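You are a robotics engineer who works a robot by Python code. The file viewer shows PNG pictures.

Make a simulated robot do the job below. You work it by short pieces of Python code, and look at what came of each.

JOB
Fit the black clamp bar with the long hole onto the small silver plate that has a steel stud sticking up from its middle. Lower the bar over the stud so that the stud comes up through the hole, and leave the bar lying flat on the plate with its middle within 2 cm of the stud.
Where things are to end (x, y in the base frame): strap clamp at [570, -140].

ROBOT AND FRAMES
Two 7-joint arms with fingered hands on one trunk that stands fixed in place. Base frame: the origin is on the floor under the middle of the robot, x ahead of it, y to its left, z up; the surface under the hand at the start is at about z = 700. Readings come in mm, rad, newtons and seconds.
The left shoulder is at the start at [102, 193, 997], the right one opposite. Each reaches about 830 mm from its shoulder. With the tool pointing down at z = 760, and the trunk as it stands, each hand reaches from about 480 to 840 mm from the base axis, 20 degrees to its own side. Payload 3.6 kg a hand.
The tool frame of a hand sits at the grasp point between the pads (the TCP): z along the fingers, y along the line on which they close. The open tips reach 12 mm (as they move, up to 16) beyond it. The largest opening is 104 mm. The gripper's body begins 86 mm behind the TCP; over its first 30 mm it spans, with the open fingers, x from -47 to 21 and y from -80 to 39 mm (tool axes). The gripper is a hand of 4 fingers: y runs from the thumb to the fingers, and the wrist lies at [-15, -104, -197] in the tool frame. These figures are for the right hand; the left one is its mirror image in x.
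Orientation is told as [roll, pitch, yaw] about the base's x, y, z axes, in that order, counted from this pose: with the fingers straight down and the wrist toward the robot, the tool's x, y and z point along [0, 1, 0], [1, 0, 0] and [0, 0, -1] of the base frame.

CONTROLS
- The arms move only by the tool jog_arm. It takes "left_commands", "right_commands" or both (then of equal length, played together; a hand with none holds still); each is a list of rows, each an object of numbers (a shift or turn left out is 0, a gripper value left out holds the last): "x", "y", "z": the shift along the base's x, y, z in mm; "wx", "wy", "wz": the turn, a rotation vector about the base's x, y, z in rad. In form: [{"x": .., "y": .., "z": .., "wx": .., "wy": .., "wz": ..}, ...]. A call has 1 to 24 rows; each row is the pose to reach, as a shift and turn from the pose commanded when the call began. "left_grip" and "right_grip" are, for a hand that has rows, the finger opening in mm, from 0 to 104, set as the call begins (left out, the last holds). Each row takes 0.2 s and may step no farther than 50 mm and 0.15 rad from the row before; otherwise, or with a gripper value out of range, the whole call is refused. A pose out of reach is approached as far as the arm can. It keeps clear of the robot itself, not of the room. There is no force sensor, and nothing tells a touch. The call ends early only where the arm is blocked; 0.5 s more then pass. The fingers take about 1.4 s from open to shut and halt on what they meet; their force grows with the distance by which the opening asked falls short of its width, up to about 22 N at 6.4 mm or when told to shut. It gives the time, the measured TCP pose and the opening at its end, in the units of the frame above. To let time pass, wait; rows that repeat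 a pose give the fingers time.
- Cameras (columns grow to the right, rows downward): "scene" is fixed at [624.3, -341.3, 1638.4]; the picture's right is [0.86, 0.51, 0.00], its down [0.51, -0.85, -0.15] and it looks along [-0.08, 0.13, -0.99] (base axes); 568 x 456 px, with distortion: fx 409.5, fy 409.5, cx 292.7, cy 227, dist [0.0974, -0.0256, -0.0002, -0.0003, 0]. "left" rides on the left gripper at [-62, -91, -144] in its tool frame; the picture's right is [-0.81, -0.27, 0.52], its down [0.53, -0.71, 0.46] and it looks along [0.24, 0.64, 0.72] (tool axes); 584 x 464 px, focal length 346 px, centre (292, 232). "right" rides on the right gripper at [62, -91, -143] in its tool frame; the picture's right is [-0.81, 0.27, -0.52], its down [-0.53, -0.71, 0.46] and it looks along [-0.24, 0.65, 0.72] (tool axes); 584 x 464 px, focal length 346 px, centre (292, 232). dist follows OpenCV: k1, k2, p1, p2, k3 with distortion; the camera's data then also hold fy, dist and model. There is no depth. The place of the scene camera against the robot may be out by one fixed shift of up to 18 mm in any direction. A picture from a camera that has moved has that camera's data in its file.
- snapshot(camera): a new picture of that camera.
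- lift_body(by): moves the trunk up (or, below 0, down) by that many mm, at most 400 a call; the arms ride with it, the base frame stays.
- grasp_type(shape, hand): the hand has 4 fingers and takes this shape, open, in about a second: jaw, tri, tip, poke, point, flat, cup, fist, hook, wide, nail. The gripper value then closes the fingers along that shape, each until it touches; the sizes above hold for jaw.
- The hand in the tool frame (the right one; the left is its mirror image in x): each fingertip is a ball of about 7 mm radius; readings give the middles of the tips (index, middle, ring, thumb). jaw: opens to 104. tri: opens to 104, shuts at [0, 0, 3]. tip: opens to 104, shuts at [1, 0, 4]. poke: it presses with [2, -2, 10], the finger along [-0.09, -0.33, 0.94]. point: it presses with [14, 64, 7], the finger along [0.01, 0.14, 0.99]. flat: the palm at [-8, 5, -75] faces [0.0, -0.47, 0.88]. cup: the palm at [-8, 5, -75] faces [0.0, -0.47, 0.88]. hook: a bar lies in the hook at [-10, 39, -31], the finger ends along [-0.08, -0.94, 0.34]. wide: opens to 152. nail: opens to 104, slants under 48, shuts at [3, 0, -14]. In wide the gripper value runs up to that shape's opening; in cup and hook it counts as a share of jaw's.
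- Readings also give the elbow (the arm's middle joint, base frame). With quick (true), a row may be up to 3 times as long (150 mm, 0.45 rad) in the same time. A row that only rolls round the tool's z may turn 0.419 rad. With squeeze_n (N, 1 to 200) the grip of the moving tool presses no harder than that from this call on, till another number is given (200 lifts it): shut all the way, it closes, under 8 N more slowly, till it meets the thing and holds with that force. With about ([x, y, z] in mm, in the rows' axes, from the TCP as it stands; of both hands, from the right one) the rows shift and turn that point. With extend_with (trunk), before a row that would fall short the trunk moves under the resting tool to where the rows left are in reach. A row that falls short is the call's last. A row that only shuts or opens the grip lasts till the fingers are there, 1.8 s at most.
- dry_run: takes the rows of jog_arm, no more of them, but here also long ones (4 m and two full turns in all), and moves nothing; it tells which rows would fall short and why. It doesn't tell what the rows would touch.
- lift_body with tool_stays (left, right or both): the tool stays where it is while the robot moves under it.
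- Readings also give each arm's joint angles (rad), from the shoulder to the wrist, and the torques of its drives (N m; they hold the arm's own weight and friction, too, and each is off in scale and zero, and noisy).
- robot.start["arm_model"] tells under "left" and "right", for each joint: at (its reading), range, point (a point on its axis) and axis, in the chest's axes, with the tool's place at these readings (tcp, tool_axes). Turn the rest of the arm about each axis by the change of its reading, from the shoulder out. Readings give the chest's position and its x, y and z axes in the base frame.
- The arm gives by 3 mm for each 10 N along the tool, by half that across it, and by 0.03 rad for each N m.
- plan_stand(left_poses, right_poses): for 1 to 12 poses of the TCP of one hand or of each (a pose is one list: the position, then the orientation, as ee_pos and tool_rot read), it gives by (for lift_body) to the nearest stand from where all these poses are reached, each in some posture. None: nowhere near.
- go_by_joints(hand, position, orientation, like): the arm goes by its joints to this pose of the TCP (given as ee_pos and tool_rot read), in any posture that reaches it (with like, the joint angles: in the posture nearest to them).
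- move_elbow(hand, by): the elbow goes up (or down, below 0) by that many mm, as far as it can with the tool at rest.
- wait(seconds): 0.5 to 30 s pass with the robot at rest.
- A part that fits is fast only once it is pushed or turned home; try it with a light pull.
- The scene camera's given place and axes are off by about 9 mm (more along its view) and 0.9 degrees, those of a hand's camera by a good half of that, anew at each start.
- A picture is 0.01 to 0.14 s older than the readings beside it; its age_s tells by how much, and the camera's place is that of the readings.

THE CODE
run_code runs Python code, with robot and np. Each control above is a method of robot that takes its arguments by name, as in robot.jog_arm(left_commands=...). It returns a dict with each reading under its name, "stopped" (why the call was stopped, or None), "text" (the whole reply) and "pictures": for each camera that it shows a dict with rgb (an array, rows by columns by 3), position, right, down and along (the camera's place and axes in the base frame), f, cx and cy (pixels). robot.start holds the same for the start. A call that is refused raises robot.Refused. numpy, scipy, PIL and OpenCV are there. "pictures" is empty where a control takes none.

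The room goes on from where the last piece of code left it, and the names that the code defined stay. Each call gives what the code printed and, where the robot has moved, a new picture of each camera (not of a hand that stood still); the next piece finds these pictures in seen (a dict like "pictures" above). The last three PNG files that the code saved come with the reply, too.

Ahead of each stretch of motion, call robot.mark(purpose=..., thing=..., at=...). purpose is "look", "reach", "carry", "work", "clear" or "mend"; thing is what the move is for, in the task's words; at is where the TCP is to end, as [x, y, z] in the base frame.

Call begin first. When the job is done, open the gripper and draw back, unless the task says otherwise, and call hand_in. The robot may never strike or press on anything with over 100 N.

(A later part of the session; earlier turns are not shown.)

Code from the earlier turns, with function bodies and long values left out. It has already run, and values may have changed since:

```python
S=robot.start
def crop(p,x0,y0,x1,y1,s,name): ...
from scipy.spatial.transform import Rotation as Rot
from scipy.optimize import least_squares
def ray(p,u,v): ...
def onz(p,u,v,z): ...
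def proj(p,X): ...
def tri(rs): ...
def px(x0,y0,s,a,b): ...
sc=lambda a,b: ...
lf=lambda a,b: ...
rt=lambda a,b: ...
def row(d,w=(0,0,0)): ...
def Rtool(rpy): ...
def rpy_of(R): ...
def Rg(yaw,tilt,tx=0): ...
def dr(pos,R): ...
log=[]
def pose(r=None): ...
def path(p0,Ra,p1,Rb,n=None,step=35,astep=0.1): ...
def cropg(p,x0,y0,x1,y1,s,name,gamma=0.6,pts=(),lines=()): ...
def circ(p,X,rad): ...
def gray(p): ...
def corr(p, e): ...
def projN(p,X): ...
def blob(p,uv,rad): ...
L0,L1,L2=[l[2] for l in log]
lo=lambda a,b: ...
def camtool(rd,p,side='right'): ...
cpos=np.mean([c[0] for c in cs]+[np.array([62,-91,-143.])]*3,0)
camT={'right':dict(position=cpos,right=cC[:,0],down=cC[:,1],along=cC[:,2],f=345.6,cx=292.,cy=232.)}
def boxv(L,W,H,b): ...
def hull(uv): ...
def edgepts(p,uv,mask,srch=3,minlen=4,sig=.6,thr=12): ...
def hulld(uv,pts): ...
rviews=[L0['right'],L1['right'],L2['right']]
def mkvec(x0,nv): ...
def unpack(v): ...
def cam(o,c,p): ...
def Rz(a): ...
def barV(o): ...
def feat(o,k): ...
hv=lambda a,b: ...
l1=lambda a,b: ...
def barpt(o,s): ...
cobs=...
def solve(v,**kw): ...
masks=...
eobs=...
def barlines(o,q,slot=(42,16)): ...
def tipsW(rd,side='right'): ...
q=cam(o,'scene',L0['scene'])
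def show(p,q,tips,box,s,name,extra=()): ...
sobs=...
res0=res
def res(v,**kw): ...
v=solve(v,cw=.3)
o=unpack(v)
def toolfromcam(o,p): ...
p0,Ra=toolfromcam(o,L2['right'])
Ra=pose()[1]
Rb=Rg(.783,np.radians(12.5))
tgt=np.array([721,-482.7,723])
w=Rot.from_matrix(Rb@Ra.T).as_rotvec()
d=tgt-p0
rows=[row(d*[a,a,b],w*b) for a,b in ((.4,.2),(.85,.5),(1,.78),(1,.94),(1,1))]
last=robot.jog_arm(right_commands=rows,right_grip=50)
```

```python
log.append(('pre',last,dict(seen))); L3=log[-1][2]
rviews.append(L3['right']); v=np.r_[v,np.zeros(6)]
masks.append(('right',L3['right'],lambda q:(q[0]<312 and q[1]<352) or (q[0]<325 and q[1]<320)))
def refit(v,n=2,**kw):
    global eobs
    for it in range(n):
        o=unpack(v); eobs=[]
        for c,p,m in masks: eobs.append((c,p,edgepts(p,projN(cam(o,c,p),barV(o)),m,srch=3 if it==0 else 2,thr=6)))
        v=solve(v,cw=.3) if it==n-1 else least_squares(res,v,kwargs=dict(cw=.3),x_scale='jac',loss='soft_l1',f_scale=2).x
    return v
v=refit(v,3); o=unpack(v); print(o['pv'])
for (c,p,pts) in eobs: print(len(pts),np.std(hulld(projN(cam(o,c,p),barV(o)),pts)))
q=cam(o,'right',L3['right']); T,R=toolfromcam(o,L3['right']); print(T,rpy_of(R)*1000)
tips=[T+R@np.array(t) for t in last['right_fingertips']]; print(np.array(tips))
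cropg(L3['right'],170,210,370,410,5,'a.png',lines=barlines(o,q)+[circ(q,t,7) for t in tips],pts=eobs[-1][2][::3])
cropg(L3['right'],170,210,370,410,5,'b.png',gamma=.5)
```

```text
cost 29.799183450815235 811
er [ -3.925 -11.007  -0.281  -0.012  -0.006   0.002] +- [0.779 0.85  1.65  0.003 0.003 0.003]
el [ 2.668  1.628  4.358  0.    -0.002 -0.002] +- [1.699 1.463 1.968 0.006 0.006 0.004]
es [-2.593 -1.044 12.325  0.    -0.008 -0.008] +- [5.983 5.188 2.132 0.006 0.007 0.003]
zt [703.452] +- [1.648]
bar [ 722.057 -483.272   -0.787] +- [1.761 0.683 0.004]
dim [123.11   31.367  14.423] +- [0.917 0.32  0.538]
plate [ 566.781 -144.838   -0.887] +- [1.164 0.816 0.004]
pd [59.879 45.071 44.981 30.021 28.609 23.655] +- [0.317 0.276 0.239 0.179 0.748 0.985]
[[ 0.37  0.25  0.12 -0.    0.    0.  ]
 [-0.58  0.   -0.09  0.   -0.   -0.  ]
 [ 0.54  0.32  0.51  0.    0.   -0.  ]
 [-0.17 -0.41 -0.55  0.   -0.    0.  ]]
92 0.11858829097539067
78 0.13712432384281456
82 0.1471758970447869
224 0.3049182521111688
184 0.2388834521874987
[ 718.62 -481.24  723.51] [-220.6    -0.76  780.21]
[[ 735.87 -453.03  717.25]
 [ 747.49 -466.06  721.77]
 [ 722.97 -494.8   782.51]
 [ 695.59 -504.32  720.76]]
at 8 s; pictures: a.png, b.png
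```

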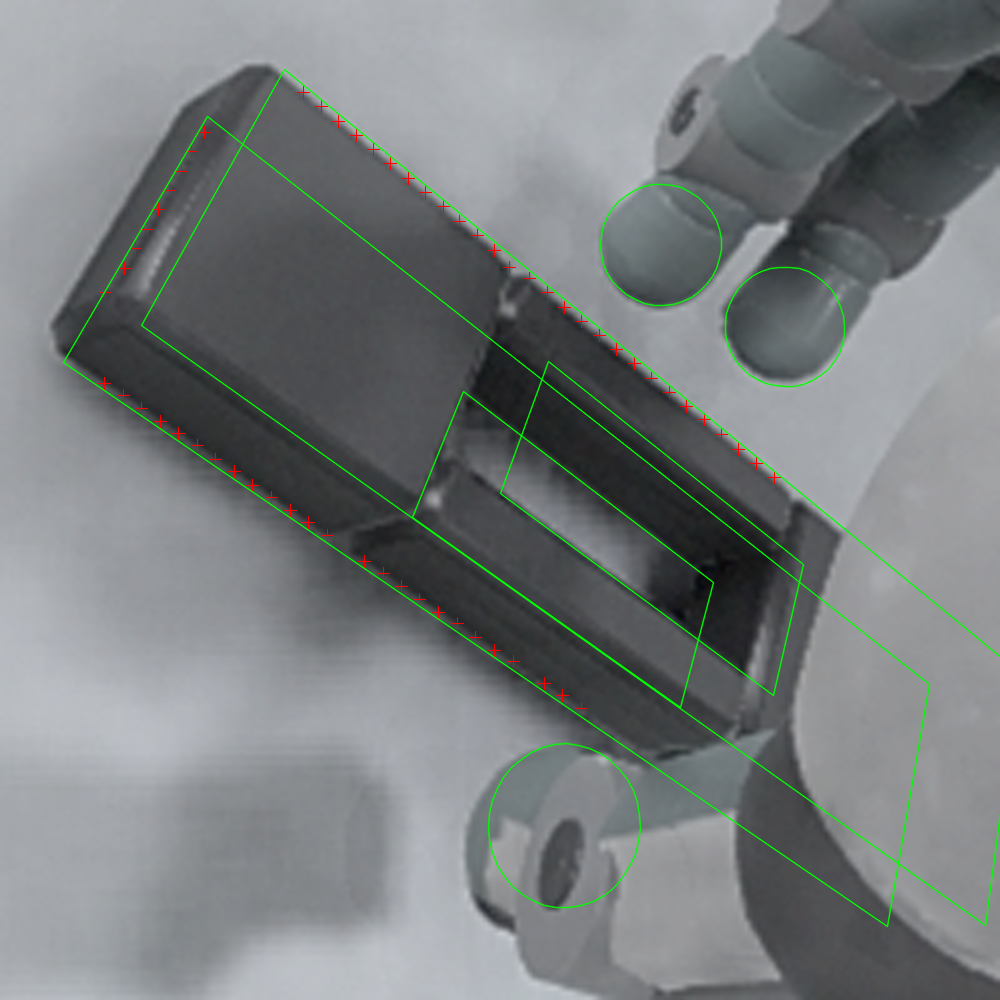

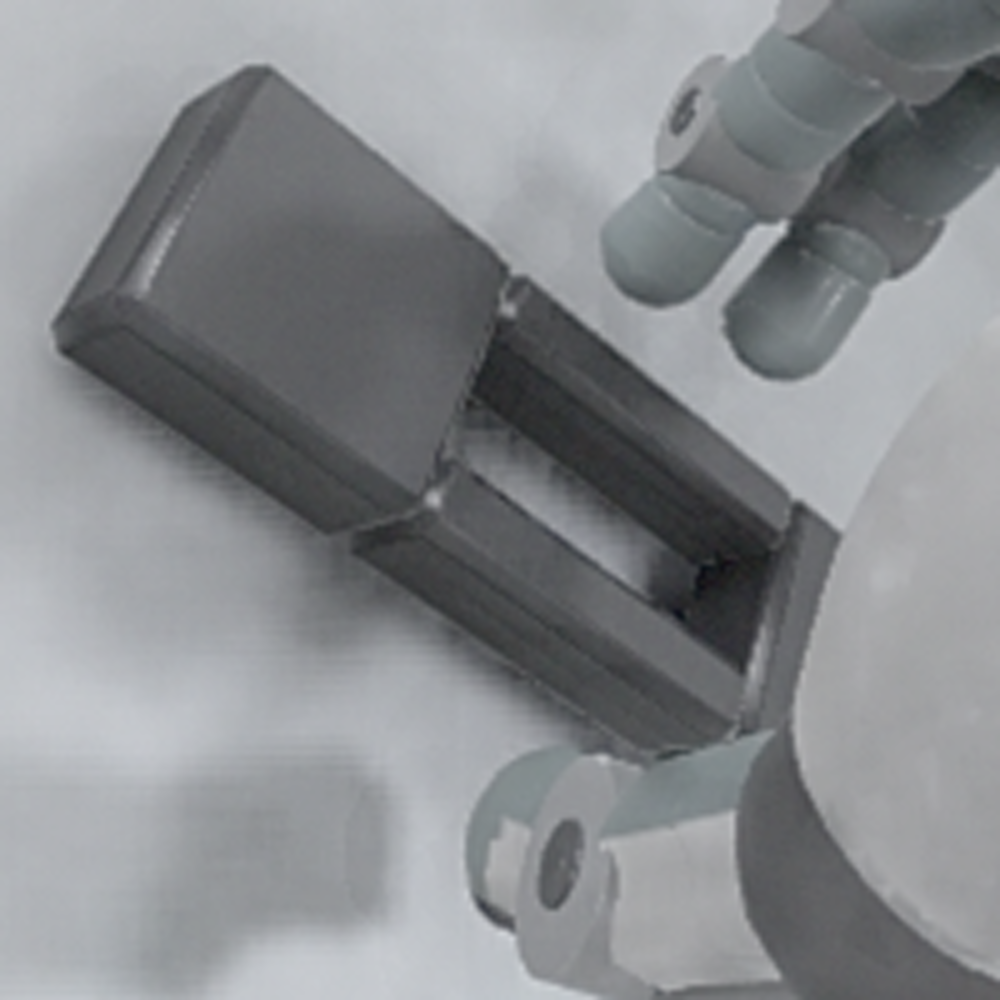

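```python
l3=lambda a,b:px(170,210,5,a,b)
cobs+= [('right',L3['right'],(-1,1,1),l3(265,62)),('right',L3['right'],(-1,-1,-1),l3(49,338)),('right',L3['right'],(-1,1,-1),l3(184,102))]
rdof={id(pics['right']):rd for _,rd,pics in log}
def avgview(p,rd):
    # average camera-reported pose with the one derived from the TCP reading
    T,R=pose(rd); q=dict(p); q['position']=(np.array(p['position'])+T+R@cpos)/2
    return q
AV={id(pics['right']):avgview(pics['right'],rd) for _,rd,pics in log}
def cam(o,c,p):
    q=corr(AV.get(id(p),p),o[{'right':'er','left':'el','scene':'es'}[c]])
    for i,pp in enumerate(rviews):
        if pp is p: q=corr(q,o['pv'][i])
    return q
eobs=eobs[:4]
v=solve(v,cw=1.5)
v=refit(v,3); o=unpack(v); print(o['pv']*[1,1,1,1000,1000,1000])
for (c,p,pts) in eobs: print(len(pts),np.std(hulld(projN(cam(o,c,p),barV(o)),pts)))
q=cam(o,'right',L3['right']); T,R=toolfromcam(o,L3['right']); print(T,rpy_of(R)*1000)
tips=[T+R@np.array(t) for t in last['right_fingertips']]; print(np.array(tips))
cropg(L3['right'],170,210,370,410,5,'a.png',lines=barlines(o,q)+[circ(q,t,7) for t in tips],pts=eobs[-1][2][::3])
for (tag,rd,pics) in log:
    T,R=toolfromcam(o,pics['right']); print(tag,T,rd['right_ee_pos'],pics['right']['position']-R@cpos)
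```

```text
cost 39.10566447983435 633
er [ -3.928 -11.193  -0.848  -0.013  -0.006   0.001] +- [0.773 0.848 1.614 0.003 0.003 0.003]
el [ 2.679  1.554  3.887 -0.001 -0.002 -0.   ] +- [1.697 1.463 1.953 0.006 0.006 0.003]
es [-0.935  2.51  13.041  0.005 -0.01  -0.007] +- [5.927 5.146 2.063 0.006 0.007 0.003]
zt [704.186] +- [1.586]
bar [ 720.425 -482.268   -0.788] +- [1.749 0.665 0.004]
dim [121.958  30.688  15.53 ] +- [0.716 0.248 0.393]
plate [ 566.033 -144.682   -0.887] +- [1.15  0.778 0.004]
pd [59.786 44.989 44.901 29.966 28.63  23.689] +- [0.315 0.275 0.239 0.178 0.736 0.986]
cost 28.322297411894187 842
er [ -3.349 -11.249  -0.275  -0.013  -0.009   0.002] +- [0.782 0.859 1.644 0.003 0.003 0.003]
el [ 2.755  1.461  4.387 -0.001 -0.002 -0.   ] +- [1.703 1.464 1.963 0.006 0.006 0.004]
es [-2.453  0.92  13.368  0.003 -0.008 -0.008] +- [5.962 5.181 2.111 0.006 0.007 0.003]
zt [703.608] +- [1.634]
bar [ 721.098 -482.288   -0.788] +- [1.746 0.679 0.004]
dim [122.519  31.127  14.689] +- [0.889 0.289 0.449]
plate [ 566.444 -144.38    -0.887] +- [1.159 0.813 0.004]
pd [59.79  45.004 44.903 29.982 28.782 23.792] +- [0.316 0.275 0.239 0.179 0.742 0.987]
[[ 0.16  0.4   0.1  -1.34  0.31  0.41]
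 [-0.33 -0.08 -0.02  0.34 -0.59 -0.16]
 [-0.44 -0.3   0.01  0.48 -0.36 -0.18]
 [ 1.17  0.29 -0.11 -0.32  0.77 -0.01]]
92 0.11344628832576605
78 0.14087474269063413
82 0.1321274374485089
224 0.265402425768653
209 0.2242188899094759
[ 720.18 -482.57  723.47] [-221.48   -0.91  779.62]
[[ 737.45 -454.37  717.21]
 [ 749.06 -467.41  721.74]
 [ 724.47 -496.1   782.48]
 [ 697.14 -505.63  720.72]]
start [ 427.19 -425.68  997.  ] [428.2, -425.3, 997.7] [ 426.52 -425.32  996.57]
low [ 426.81 -426.34  847.44] [426.5, -426.0, 847.5] [ 427.02 -427.46  847.57]
hover [ 719.26 -475.22  768.49] [720.4, -475.3, 768.7] [ 718.77 -475.62  768.9 ]
pre [ 720.18 -482.57  723.47] [720.1, -482.8, 722.5] [ 719.19 -481.74  723.22]
at 8 s; pictures: a.png
```

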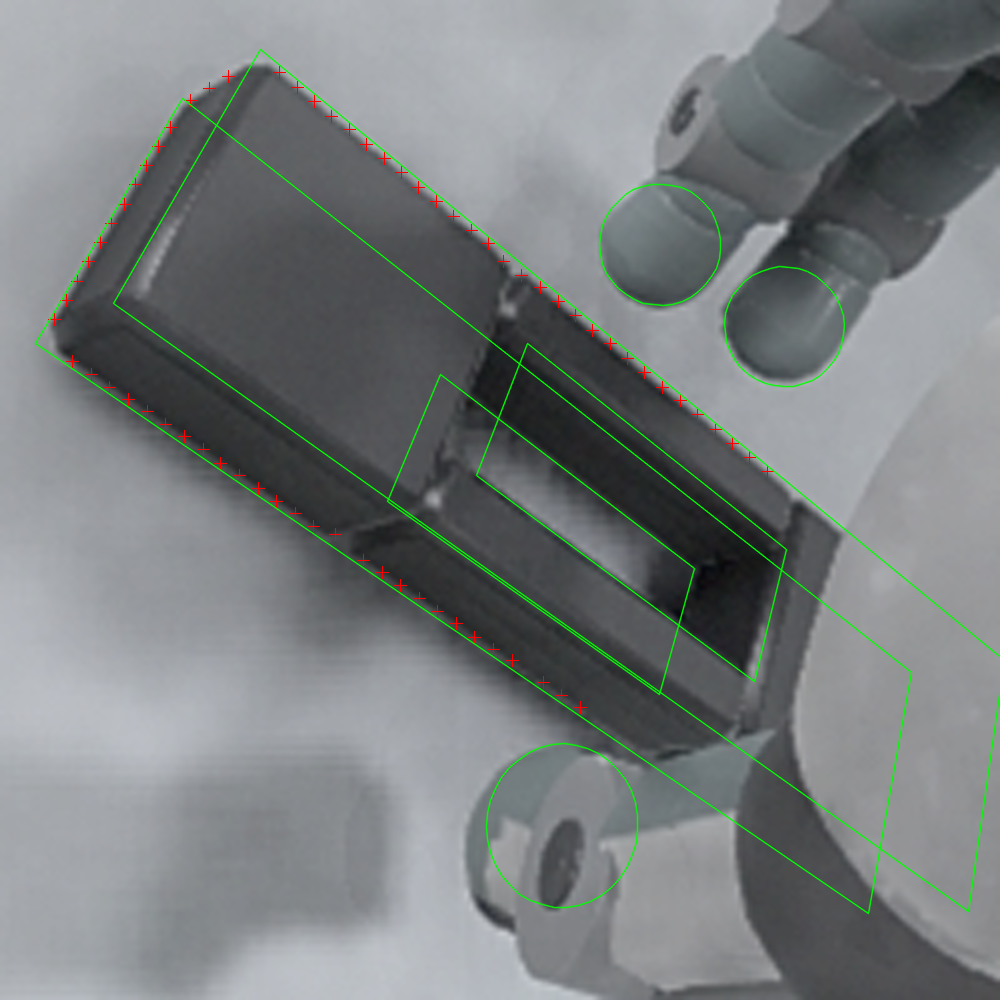

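```python
d=np.array([.9,.8,-7.3])
last=robot.jog_arm(right_commands=[row(d*.7),row(d)]); 
print({k:last[k] for k in last if k.startswith('right') or k=='stopped'})
log.append(('down',last,dict(last['pictures'])))
last=robot.jog_arm(right_commands=[row([0,0,0])],right_grip=0)
print({k:last[k] for k in last if k.startswith('right') or k=='stopped'})
```

```text
{'stopped': None, 'right_ee_pos': [722.6, -483.6, 715.6], 'right_tool_rot': [-0.222, -0.001, 0.779], 'right_gripper_width': 49.0, 'right_shape': 'tri', 'right_fingertips': [[9.1, 32.1, 4.4], [-8.9, 31.2, 3.8], [-25.3, -6.4, -54.8], [0.4, -32.6, 2.7]], 'right_joint angles': [-0.387, 2.316, 0.894, 0.536, 2.581, -1.169, -1.333], 'right_joint torques': [15.03, 3.28, 3.15, -1.34, 0.58, 0.44, 0.09], 'right_elbow': [369.2, -407.2, 895.3], "right joints allow a turn about the tool's z of": [2.618, 0.0]}
{'stopped': None, 'right_ee_pos': [722.6, -483.6, 715.4], 'right_tool_rot': [-0.222, 0.0, 0.78], 'right_gripper_width': 25.6, 'right_shape': 'tri', 'right_fingertips': [[8.7, 18.6, 3.8], [-8.9, 20.5, 4.2], [-25.3, -7.0, -59.0], [0.1, -20.5, 2.5]], 'right_joint angles': [-0.387, 2.314, 0.894, 0.536, 2.583, -1.169, -1.335], 'right_joint torques': [15.29, 3.32, 3.14, -2.13, 0.61, 0.44, 0.12], 'right_elbow': [369.2, -407.2, 895.3], "right joints allow a turn about the tool's z of": [2.618, 0.0]}
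at 10 s; pictures: scene, right
```

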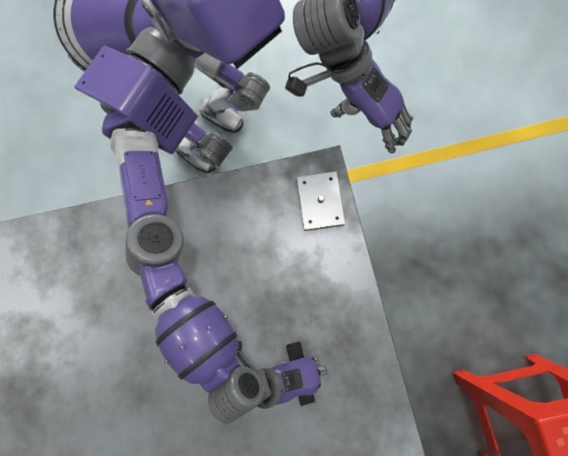

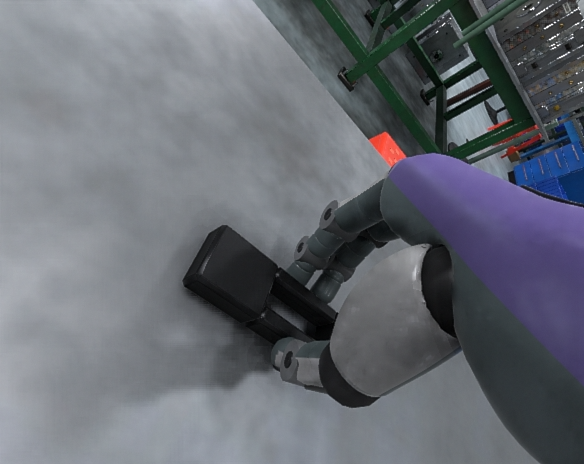

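```python
log.append(('grip',last,dict(seen))); L5=log[-1][2]; L4=log[-2][2]
ct=corr(camT['right'],o['er'])
BV=boxv(*o['dim'],1.5)
def fitbar(p,x,mask,n=4,prior=None,ct=None,ps=(3,3,3,.03,.03,.03)):
    # x: pos(3), rotvec(3) of bar in the tool frame
    ct=ct or corr(camT['right'],o['er']); xp=np.array(x if prior is None else prior,float); x=np.array(x,float)
    W=lambda x:BV@Rot.from_rotvec(x[3:]).as_matrix().T+x[:3]
    for it in range(n):
        pts=edgepts(p,projN(ct,W(x)),mask,srch=5 if it==0 else 2,thr=9)
        f=lambda x:np.r_[hulld(projN(ct,W(x)),pts)/.7,(x[:3]-xp[:3])/ps[:3],(Rot.from_rotvec(x[3:])*Rot.from_rotvec(xp[3:]).inv()).as_rotvec()/ps[3:]]
        s=least_squares(f,x,x_scale='jac',loss='soft_l1'); x=s.x
    return x,pts,np.std(hulld(projN(ct,W(x)),pts)),np.sqrt(np.diag(np.linalg.inv(s.jac.T@s.jac)))
def blines(x,ct,slot=(-24,22,16)):
    L,W,H=o['dim']; Rr=Rot.from_rotvec(x[3:]).as_matrix(); ls=[]
    for (a,b,w) in ((-L/2,L/2,W),slot):
      for z in (-H/2,H/2):
        ls.append([proj(ct,x[:3]+Rr@np.array([xx,sy*w/2,z])) for xx,sy in((a,-1),(a,1),(b,1),(b,-1),(a,-1))])
    return ls
def barInTool(T,R):
    c=np.array([o['bar'][0],o['bar'][1],o['zt'][0]+o['dim'][2]/2])
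    return np.r_[R.T@(c-T),Rot.from_matrix(R.T@Rz(o['bar'][2])).as_rotvec()]
def barW(x,T,R): return T+R@x[:3], Rot.from_matrix(R@Rot.from_rotvec(x[3:]).as_matrix()).as_euler('xyz',degrees=True)
mk=lambda q:(q[0]<272 and q[1]<338)
for i,(tag,rd,pics) in enumerate(log[-2:]):
    if 'right' not in pics: print(tag,'no pic'); continue
    T,R=pose(rd); x,pts,e,sd=fitbar(pics['right'],barInTool(T,R),mk)
    print(tag,barInTool(T,R),x,e,sd,barW(x,T,R))
    tips=[np.array(t) for t in rd['right_fingertips']]
    print([Rot.from_rotvec(x[3:]).as_matrix().T@(t-x[:3]) for t in tips])
    cropg(pics['right'],170,210,370,410,5,'ab'[i]+'.png',lines=blines(x,ct)+[circ(ct,t,7) for t in tips],pts=pts[::3])
cropg(L5['right'],170,210,370,410,5,'c.png',gamma=.5)
```

```text
down no pic
grip [ 2.92 -0.15  3.9  -0.   -2.92  0.  ] [ 0.87 -3.04  5.29 -0.03 -2.92  0.01] 0.19719603429528584 [0.12 0.43 0.87 0.01 0.01 0.03] (array([ 720.66, -485.96,  710.05]), array([  0.13,  -0.25, -44.09]))
[array([-7.5 , 21.8 , -0.29]), array([ 9.81, 23.34,  3.12]), array([11.58, -4.05, 68.44]), array([ -0.22, -17.46,   2.93])]
at 10 s; pictures: b.png, c.png
```

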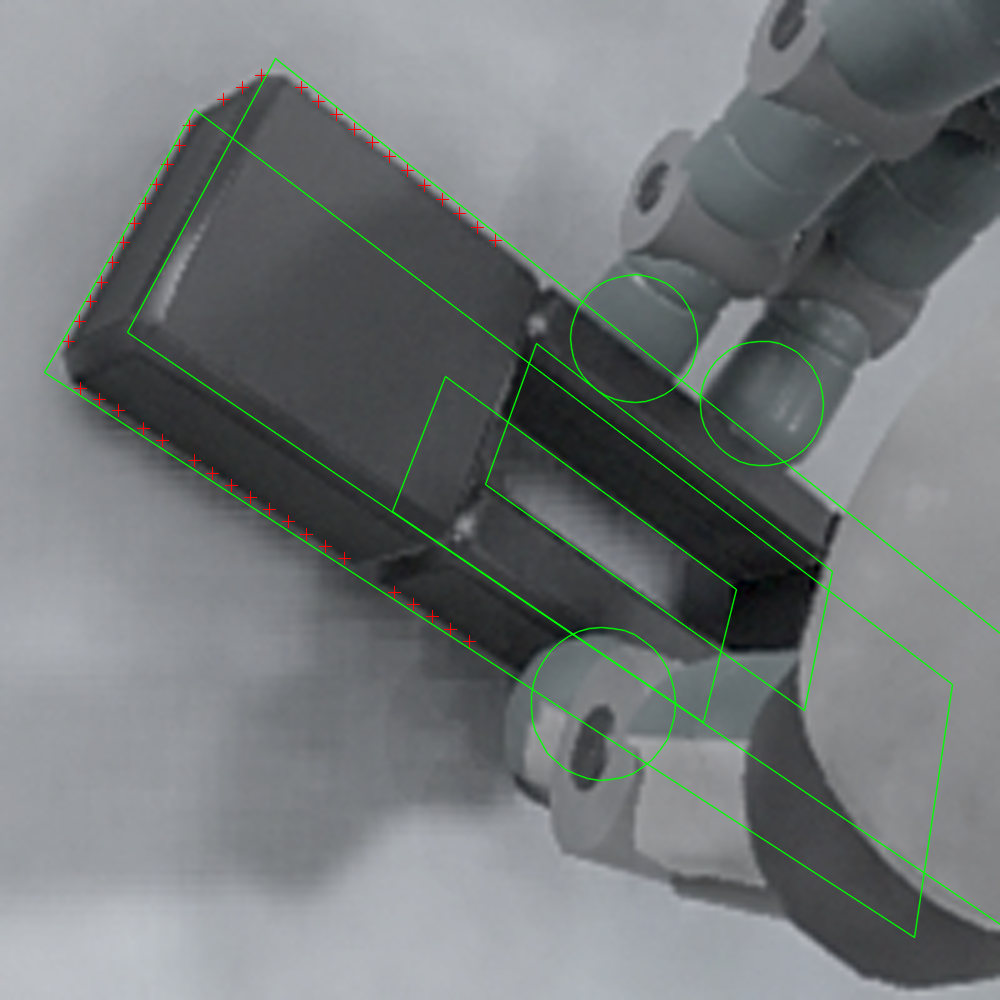

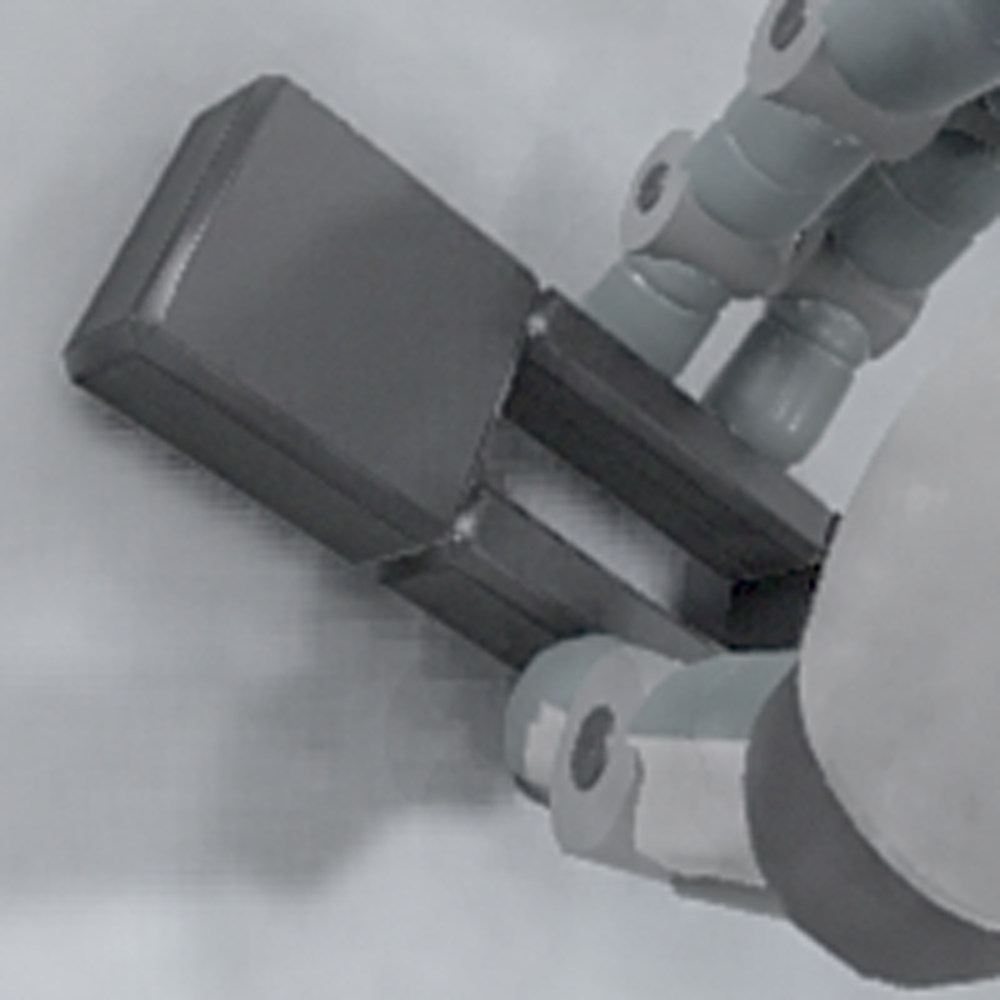

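```python
xg=x.copy()
cropg(L5['right'],270,250,350,330,12,'a.png',gamma=.55)
cropg(L5['right'],270,250,350,330,12,'b.png',gamma=.55,lines=blines(x,ct)+[circ(ct,t,7) for t in tips],pts=[proj(ct,t) for t in tips])
print(last['right_fingertips'],[proj(ct,t) for t in tips])
s2=robot.snapshot(camera='right'); print(s2['text'])
```

```text
[[8.7, 18.6, 3.8], [-8.9, 20.5, 4.2], [-25.3, -7.0, -59.0], [0.1, -20.5, 2.5]] [array([296.3 , 277.18]), array([321.87, 290.1 ]), array([430.71, 316.36]), array([290.14, 350.04])]
taken
at 10 s; pictures: a.png, b.png
```

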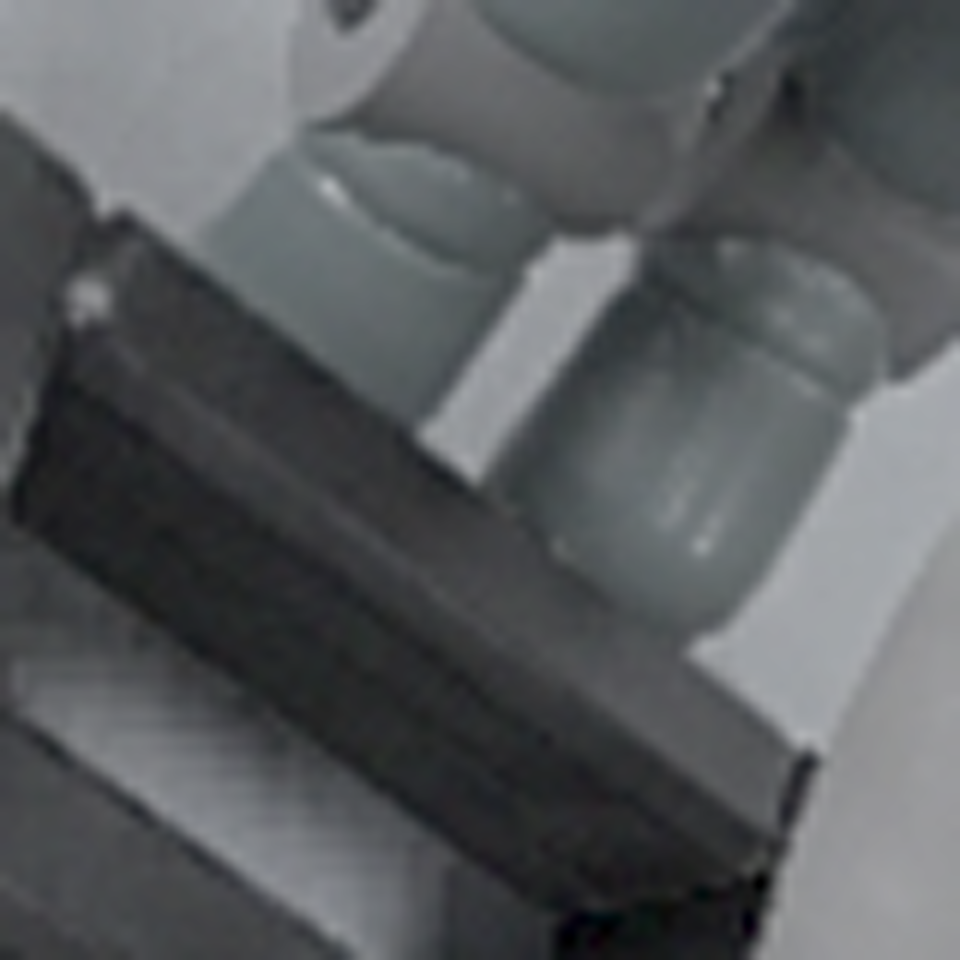

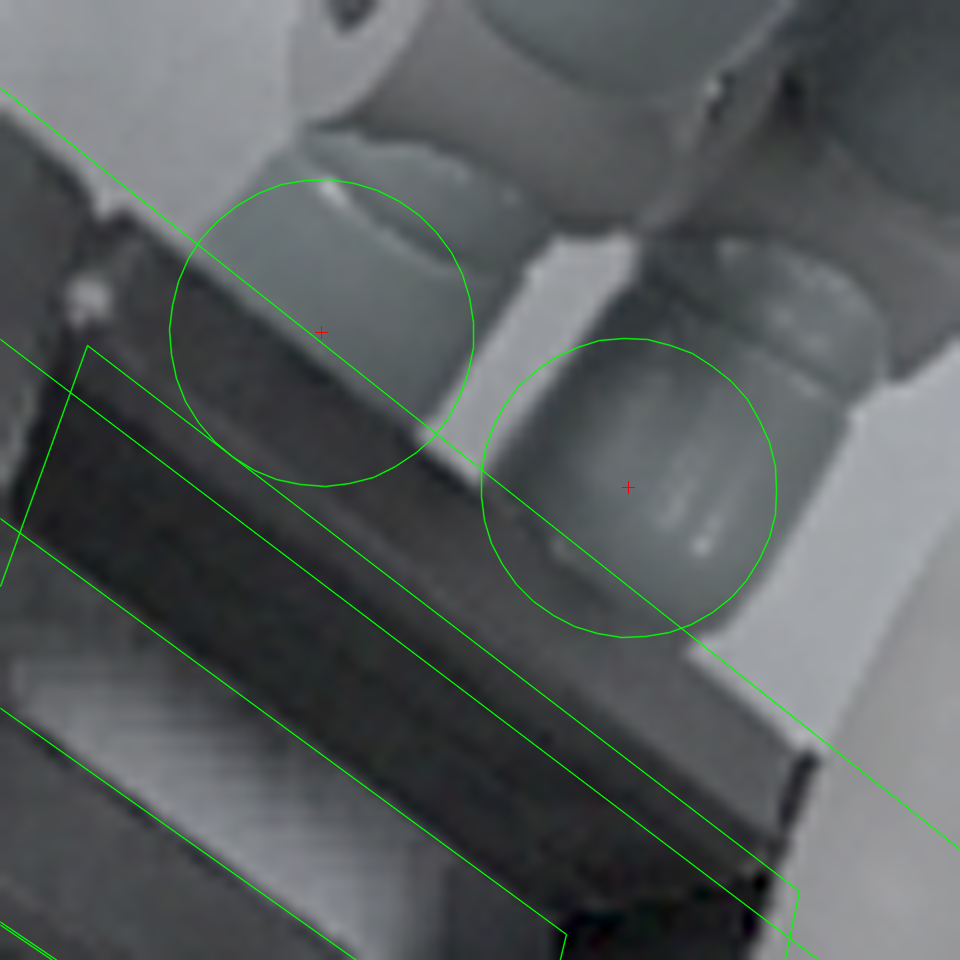

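```python
robot.mark(purpose='carry',thing='black clamp bar',at=[567,-144,743])
rows=[row(q) for q in ([0,0,3],[-1,1,9],[-3,3,18],[-6,8,27],[-8,12,32])]
print(robot.dry_run(right_commands=rows)['text'])
last=robot.jog_arm(right_commands=rows)
def pr(r): print({k:r[k] for k in r if k.startswith('right') or k=='stopped'})
pr(last)
```

```text
every row is in reach
right fingertips at the last pose, as now bent (base frame): [[721.0, -451.0, 742.0], [734.0, -463.0, 746.0], [716.0, -483.0, 812.0], [699.0, -485.0, 745.0]]
{'stopped': None, 'right_ee_pos': [714.1, -471.2, 748.4], 'right_tool_rot': [-0.221, 0.001, 0.779], 'right_gripper_width': 0.1, 'right_shape': 'tri', 'right_fingertips': [[8.5, 3.2, 4.0], [-9.1, 2.7, 2.4], [-25.1, -6.8, -58.2], [-0.3, -1.8, 1.9]], 'right_joint angles': [-0.262, 2.271, 0.923, 0.667, 2.459, -1.187, -1.22], 'right_joint torques': [13.89, 4.63, 3.72, -1.49, 0.49, 0.46, 0.1], 'right_elbow': [353.5, -416.1, 906.7], "right joints allow a turn about the tool's z of": [2.618, 0.0]}
at 12 s; pictures: scene, right
```

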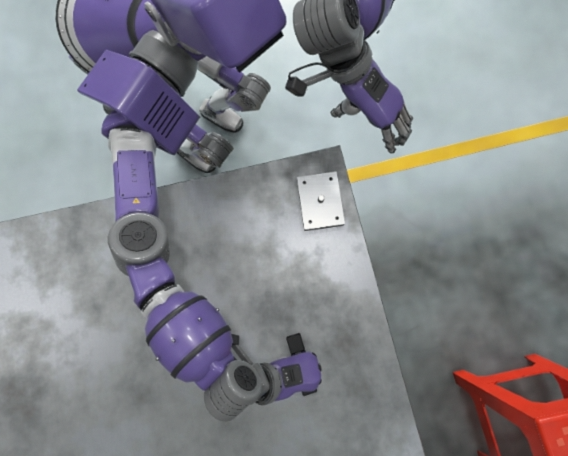

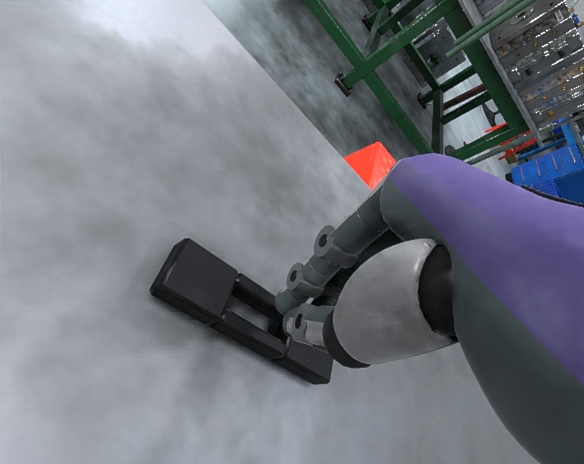

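```python
log.append(('slip',last,dict(seen))); L6=log[-1][2]
AV[id(L6['right'])]=avgview(L6['right'],last)
q=cam(o,'right',L6['right']); top=o['zt'][0]+o['dim'][2]
a=onz(q,188.5,238,top); b=onz(q,329,383,o['zt'][0]); print(a,b)
qs=cam(o,'scene',L0['scene'])
def barV2(b): return BV@Rz(b[2]).T+[b[0],b[1],b[3]+o['dim'][2]/2]
b2=np.array([714,-469,-.80,o['zt'][0]])
c0=[((-1,1,1),(188.5,238)),((-1,-1,-1),(149.5,292))]
def cp(b,s): return Rz(b[2])@(np.array(s)*(o['dim']/2-.6))+[b[0],b[1],b[3]+o['dim'][2]/2]
b2[:3]=least_squares(lambda b:np.concatenate([proj(q,cp(np.r_[b,b2[3]],s))-uv for s,uv in c0+[((1,-1,-1),(314,383))]]),b2[:3]).x
print(b2)
m6=lambda q:q[0]<272 or q[1]>357
for it in range(4):
    pts=edgepts(L6['right'],projN(q,barV2(b2)),m6,srch=5 if it<2 else 2,thr=9)
    b2=least_squares(lambda b:np.r_[hulld(projN(q,barV2(b)),pts),(b[3]-o['zt'][0])/3],b2,loss='soft_l1').x
print(b2,np.std(hulld(projN(q,barV2(b2)),pts)))
o2=dict(o); o2['bar']=b2[:3]; o2['zt']=b2[3:]
T,R=toolfromcam(o,L6['right']); tips=[T+R@np.array(t) for t in last['right_fingertips']]
cropg(L6['right'],140,225,350,395,5,'a.png',lines=barlines(o2,q)+[circ(q,t,7) for t in tips],pts=pts[::3])
cropg(L6['scene'],270,320,340,410,10,'b.png',lines=barlines(o2,qs))
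cropg(L6['right'],260,270,350,360,10,'c.png',lines=[circ(q,t,7) for t in tips])
```

```text
[ 677.   -416.72  718.3 ] [ 762.55 -524.82  703.61]
[ 712.63 -467.74   -0.73  703.61]
[ 711.31 -467.53   -0.73  704.38] 0.32173513169921736
at 12 s; pictures: a.png, b.png, c.png
```

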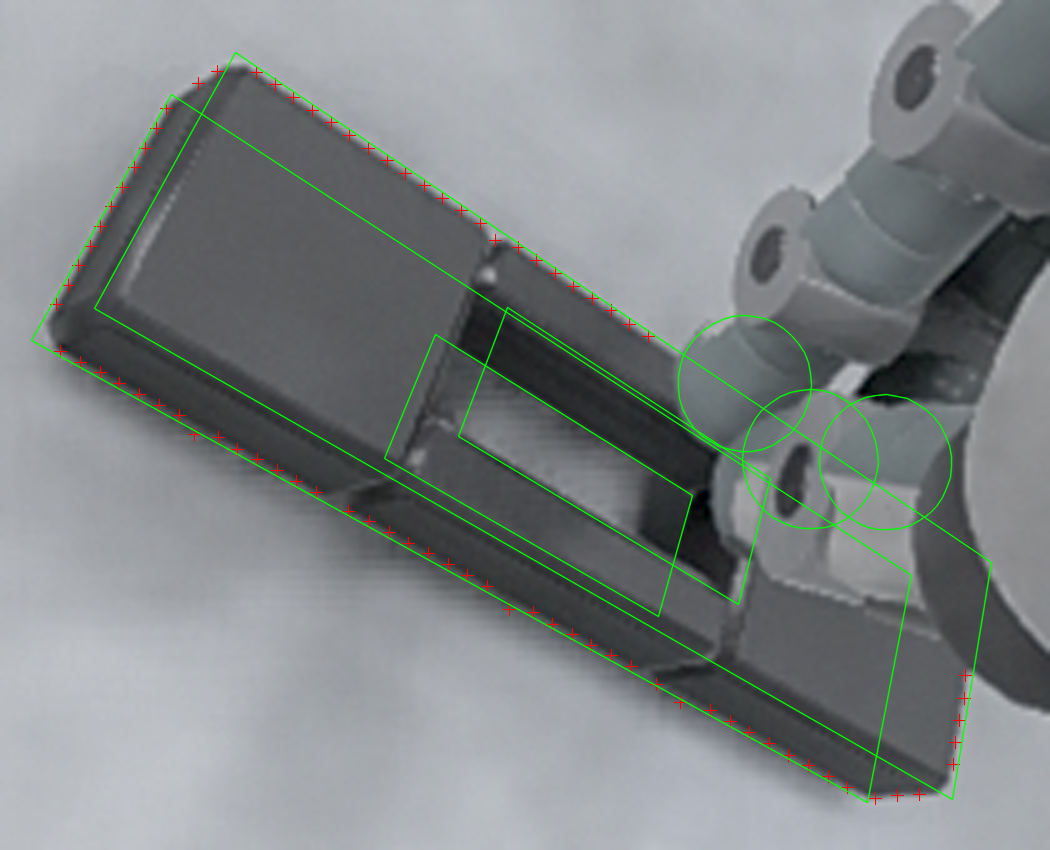

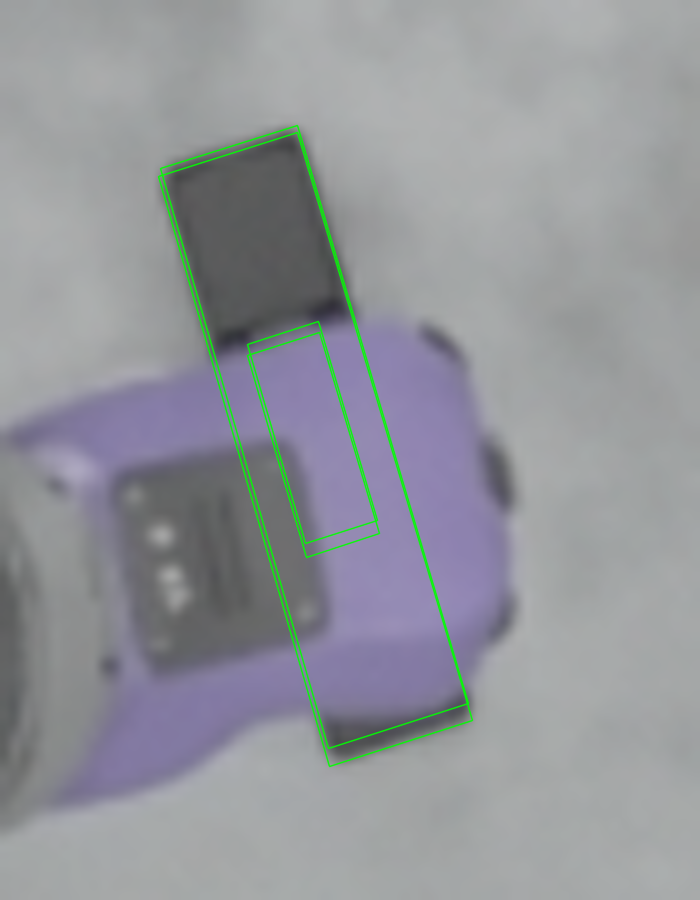

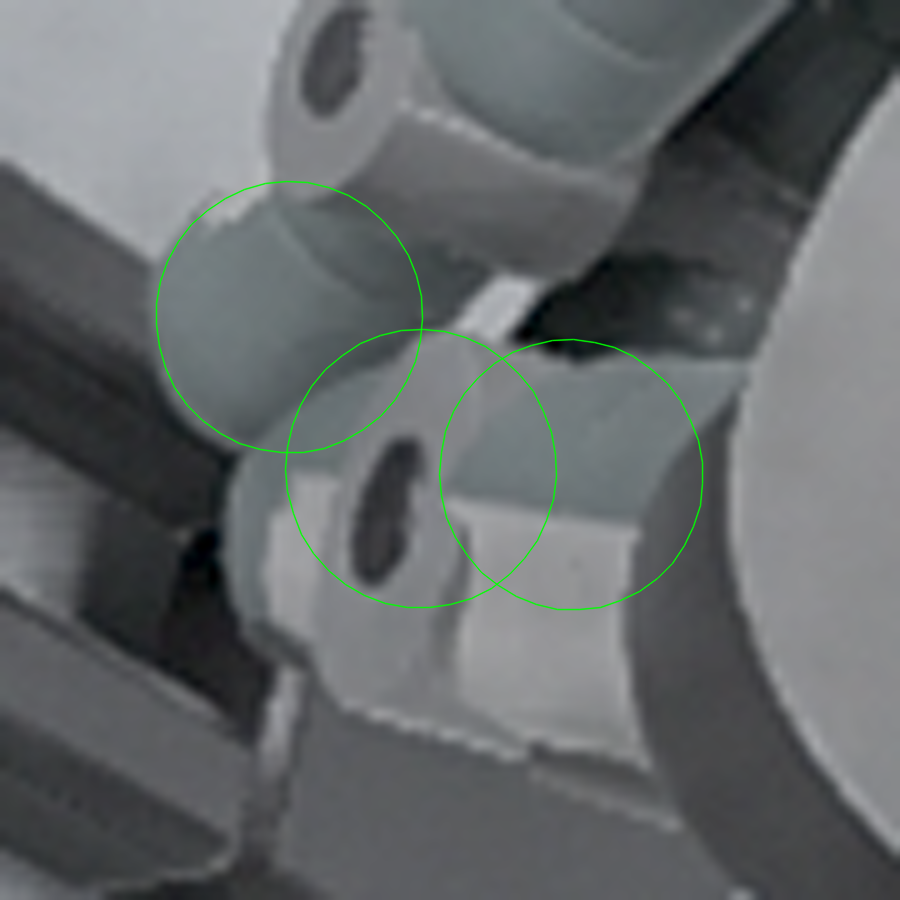

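```python
p0,Ra=pose(); p0=T
yaw2=b2[2]+np.pi/2; print(yaw2,p0)
for tx in (0,-.04):
  for t in (4,5,6,7,8,9,10):
    Rb=Rg(yaw2,np.radians(t),tx); w=Rot.from_matrix(Rb@Ra.T).as_rotvec()
    out=[]
    for z in (711,725):
        out.append(robot.dry_run(right_commands=[row(np.array([712,-467.5,z])-p0,w)])['text'].split('\n')[0][30:175])
    print(tx,t,out)
# thumb distal joint in the tool frame
ct=corr(camT['right'],o['er'])
for uv in [(288.2,358.6),(300.1,247.0)]:
    oo,dd=ray(ct,*uv)
    for xx in (8,17): print(uv,oo+dd*(xx-oo[0])/dd[0])
```

```text
0.843346881304988 [ 713.33 -470.38  747.99]
0 4 ['ow 1 (row 1: the arm is stretched; short by 11.0 mm and 0.052 rad; no clear posture reaches the last pose from here; it does with the tool turned', 'ow 1 (row 1: the arm is stretched; short by 9.0 mm and 0.07 rad; no clear posture reaches the last pose from here; it does with the tool turned b']
0 5 ['ow 1 (row 1: the arm is stretched; short by 9.0 mm and 0.035 rad; no clear posture reaches the last pose from here; it does with the tool turned ', 'ow 1 (row 1: the arm is stretched; short by 7.0 mm and 0.052 rad; no clear posture reaches the last pose from here; it does with the tool turned ']
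0 6 ['ow 1 (row 1: the arm is stretched; short by 4.0 mm and 0.017 rad; no clear posture reaches the last pose from here; it does with the tool turned ', 'ow 1 (row 1: the arm is stretched; short by 6.0 mm and 0.035 rad; no clear posture reaches the last pose from here; it does with the tool turned ']
0 7 ['', '']
0 8 ['', '']
0 9 ['', '']
0 10 ['', '']
-0.04 4 ['ow 1 (row 1: the arm is stretched; short by 11.0 mm and 0.052 rad; no clear posture reaches the last pose from here; it does with the tool turned', 'ow 1 (row 1: the arm is stretched; short by 8.0 mm and 0.07 rad; no clear posture reaches the last pose from here; it does with the tool turned b']
-0.04 5 ['ow 1 (row 1: the arm is stretched; short by 7.0 mm and 0.035 rad; no clear posture reaches the last pose from here; it does with the tool turned ', 'ow 1 (row 1: the arm is stretched; short by 6.0 mm and 0.035 rad; no clear posture reaches the last pose from here; it does with the tool turned ']
-0.04 6 ['', 'ow 1 (row 1: the arm is stretched; short by 3.0 mm and 0.017 rad; no clear posture reaches the last pose from here; it does with the tool turned ']
-0.04 7 ['', '']
-0.04 8 ['', '']
-0.04 9 ['', '']
-0.04 10 ['', '']
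(288.2, 358.6) [  8.   -31.69 -14.8 ]
(288.2, 358.6) [ 17.   -39.35 -33.74]
(300.1, 247.0) [ 8.   47.8  15.52]
(300.1, 247.0) [17.   28.71 -7.78]
at 12 s; pictures: scene
```

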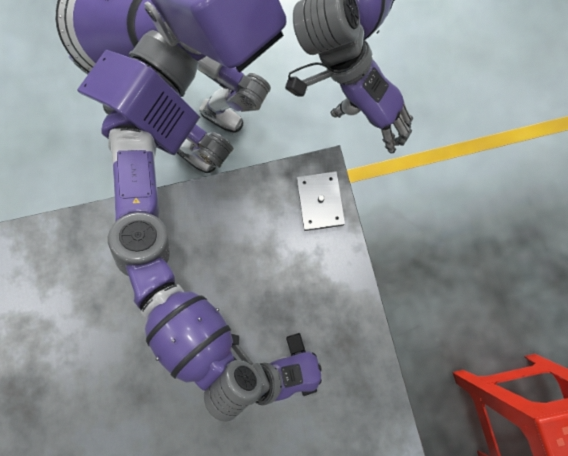

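```python
robot.mark(purpose='mend',thing='black clamp bar',at=[713,-468,712])
Rb=Rg(yaw2,np.radians(8),-.035); w=Rot.from_matrix(Rb@Ra.T).as_rotvec()
d=np.array([713,-467.5,712.3])-p0
rows=[row(d*[a,a,b],w*c) for a,b,c in ((.3,.03,.15),(.7,.1,.35),(1,.22,.55),(1,.42,.8),(1,.65,1),(1,.85,1),(1,.96,1),(1,1,1))]
t=robot.dry_run(right_commands=rows)['text']; print(d,w,t)
if t.startswith('every'):
    last=robot.jog_arm(right_commands=rows,right_grip=48); pr(last)
```

```text
[ -0.33   2.88 -35.69] [0.08 0.03 0.07] every row is in reach
right fingertips at the last pose, as now bent (base frame): [[709.0, -459.0, 707.0], [722.0, -471.0, 711.0], [720.0, -485.0, 773.0], [712.0, -469.0, 710.0]]
{'stopped': None, 'right_ee_pos': [714.3, -465.8, 713.3], 'right_tool_rot': [-0.146, -0.033, 0.853], 'right_gripper_width': 47.0, 'right_shape': 'tri', 'right_fingertips': [[8.6, 31.6, 3.9], [-8.9, 30.5, 3.9], [-25.0, -6.4, -54.6], [-1.6, -32.4, 3.2]], 'right_joint angles': [-0.443, 2.346, 1.018, 0.415, 2.58, -1.333, -1.382], 'right_joint torques': [13.61, 1.88, 1.86, -0.35, 0.35, 0.31, 0.15], 'right_elbow': [377.7, -395.6, 876.6], "right joints allow a turn about the tool's z of": [2.618, 0.0]}
at 14 s; pictures: scene, right
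```

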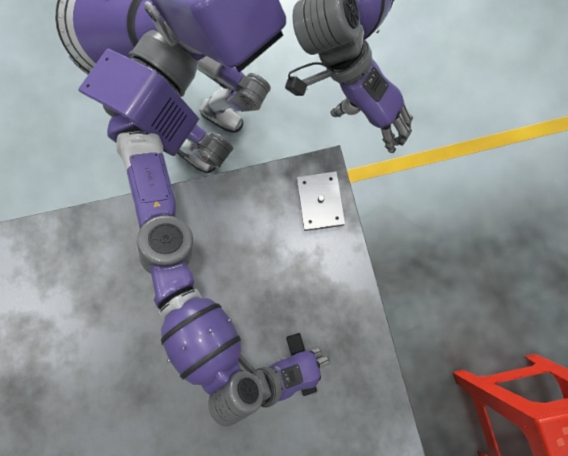

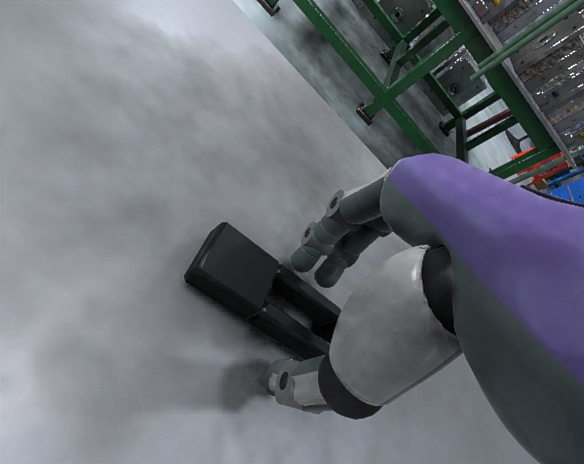

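```python
log.append(('down2',last,dict(seen))); L7=log[-1][2]
AV[id(L7['right'])]=avgview(L7['right'],last)
T,R=toolfromcam(o,L7['right']); print(T,rpy_of(R))
c=np.array([b2[0],b2[1],b2[3]+o['dim'][2]/2])
xi=np.r_[R.T@(c-T),Rot.from_matrix(R.T@Rz(b2[2])).as_rotvec()]
mk2=lambda q:(q[0]<276 and q[1]<340) or (q[1]>335 and 270<q[0]<300 and q[1]<356)
x,pts,e,sd=fitbar(L7['right'],xi,mk2,ps=(3,3,3,.004,.004,.02))
print(xi,x,e,sd,barW(x,T,R))
tips=[np.array(t) for t in last['right_fingertips']]
print([Rot.from_rotvec(x[3:]).as_matrix().T@(t-x[:3]) for t in tips]); print([T+R@t for t in tips])
cropg(L7['right'],170,210,370,420,5,'a.png',lines=blines(x,ct)+[circ(ct,t,7) for t in tips],pts=pts[::3])
A=np.hstack([L3['right']['rgb'][340:420,240:330],L7['right']['rgb'][340:420,240:330]])
B=np.hstack([L3['right']['rgb'][220:300,275:365],L7['right']['rgb'][220:300,275:365]])
cropg(dict(rgb=np.vstack([A,B])),0,0,180,160,6,'b.png')
```

```text
[ 713.71 -466.33  712.64] [-0.14 -0.03  0.85]
[ 1.13 -2.52  0.69  0.01 -3.   -0.05] [ 0.46 -1.59  3.26  0.01 -3.   -0.05] 0.17105387527412413 [0.06 0.2  0.37 0.   0.   0.01] (array([ 712.74, -467.45,  709.31]), array([ -0.01,  -0.01, -41.62]))
[array([-8.26, 33.16, -0.77]), array([ 9.07, 32.13,  1.67]), array([17.06, -6.53, 60.7 ]), array([  2.29, -30.79,  -0.6 ])]
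[array([ 728.59, -437.18,  708.53]), array([ 740.87, -449.46,  710.97]), array([ 721.17, -483.65,  770.01]), array([ 694.01, -491.99,  708.72])]
at 14 s; pictures: a.png, b.png
```

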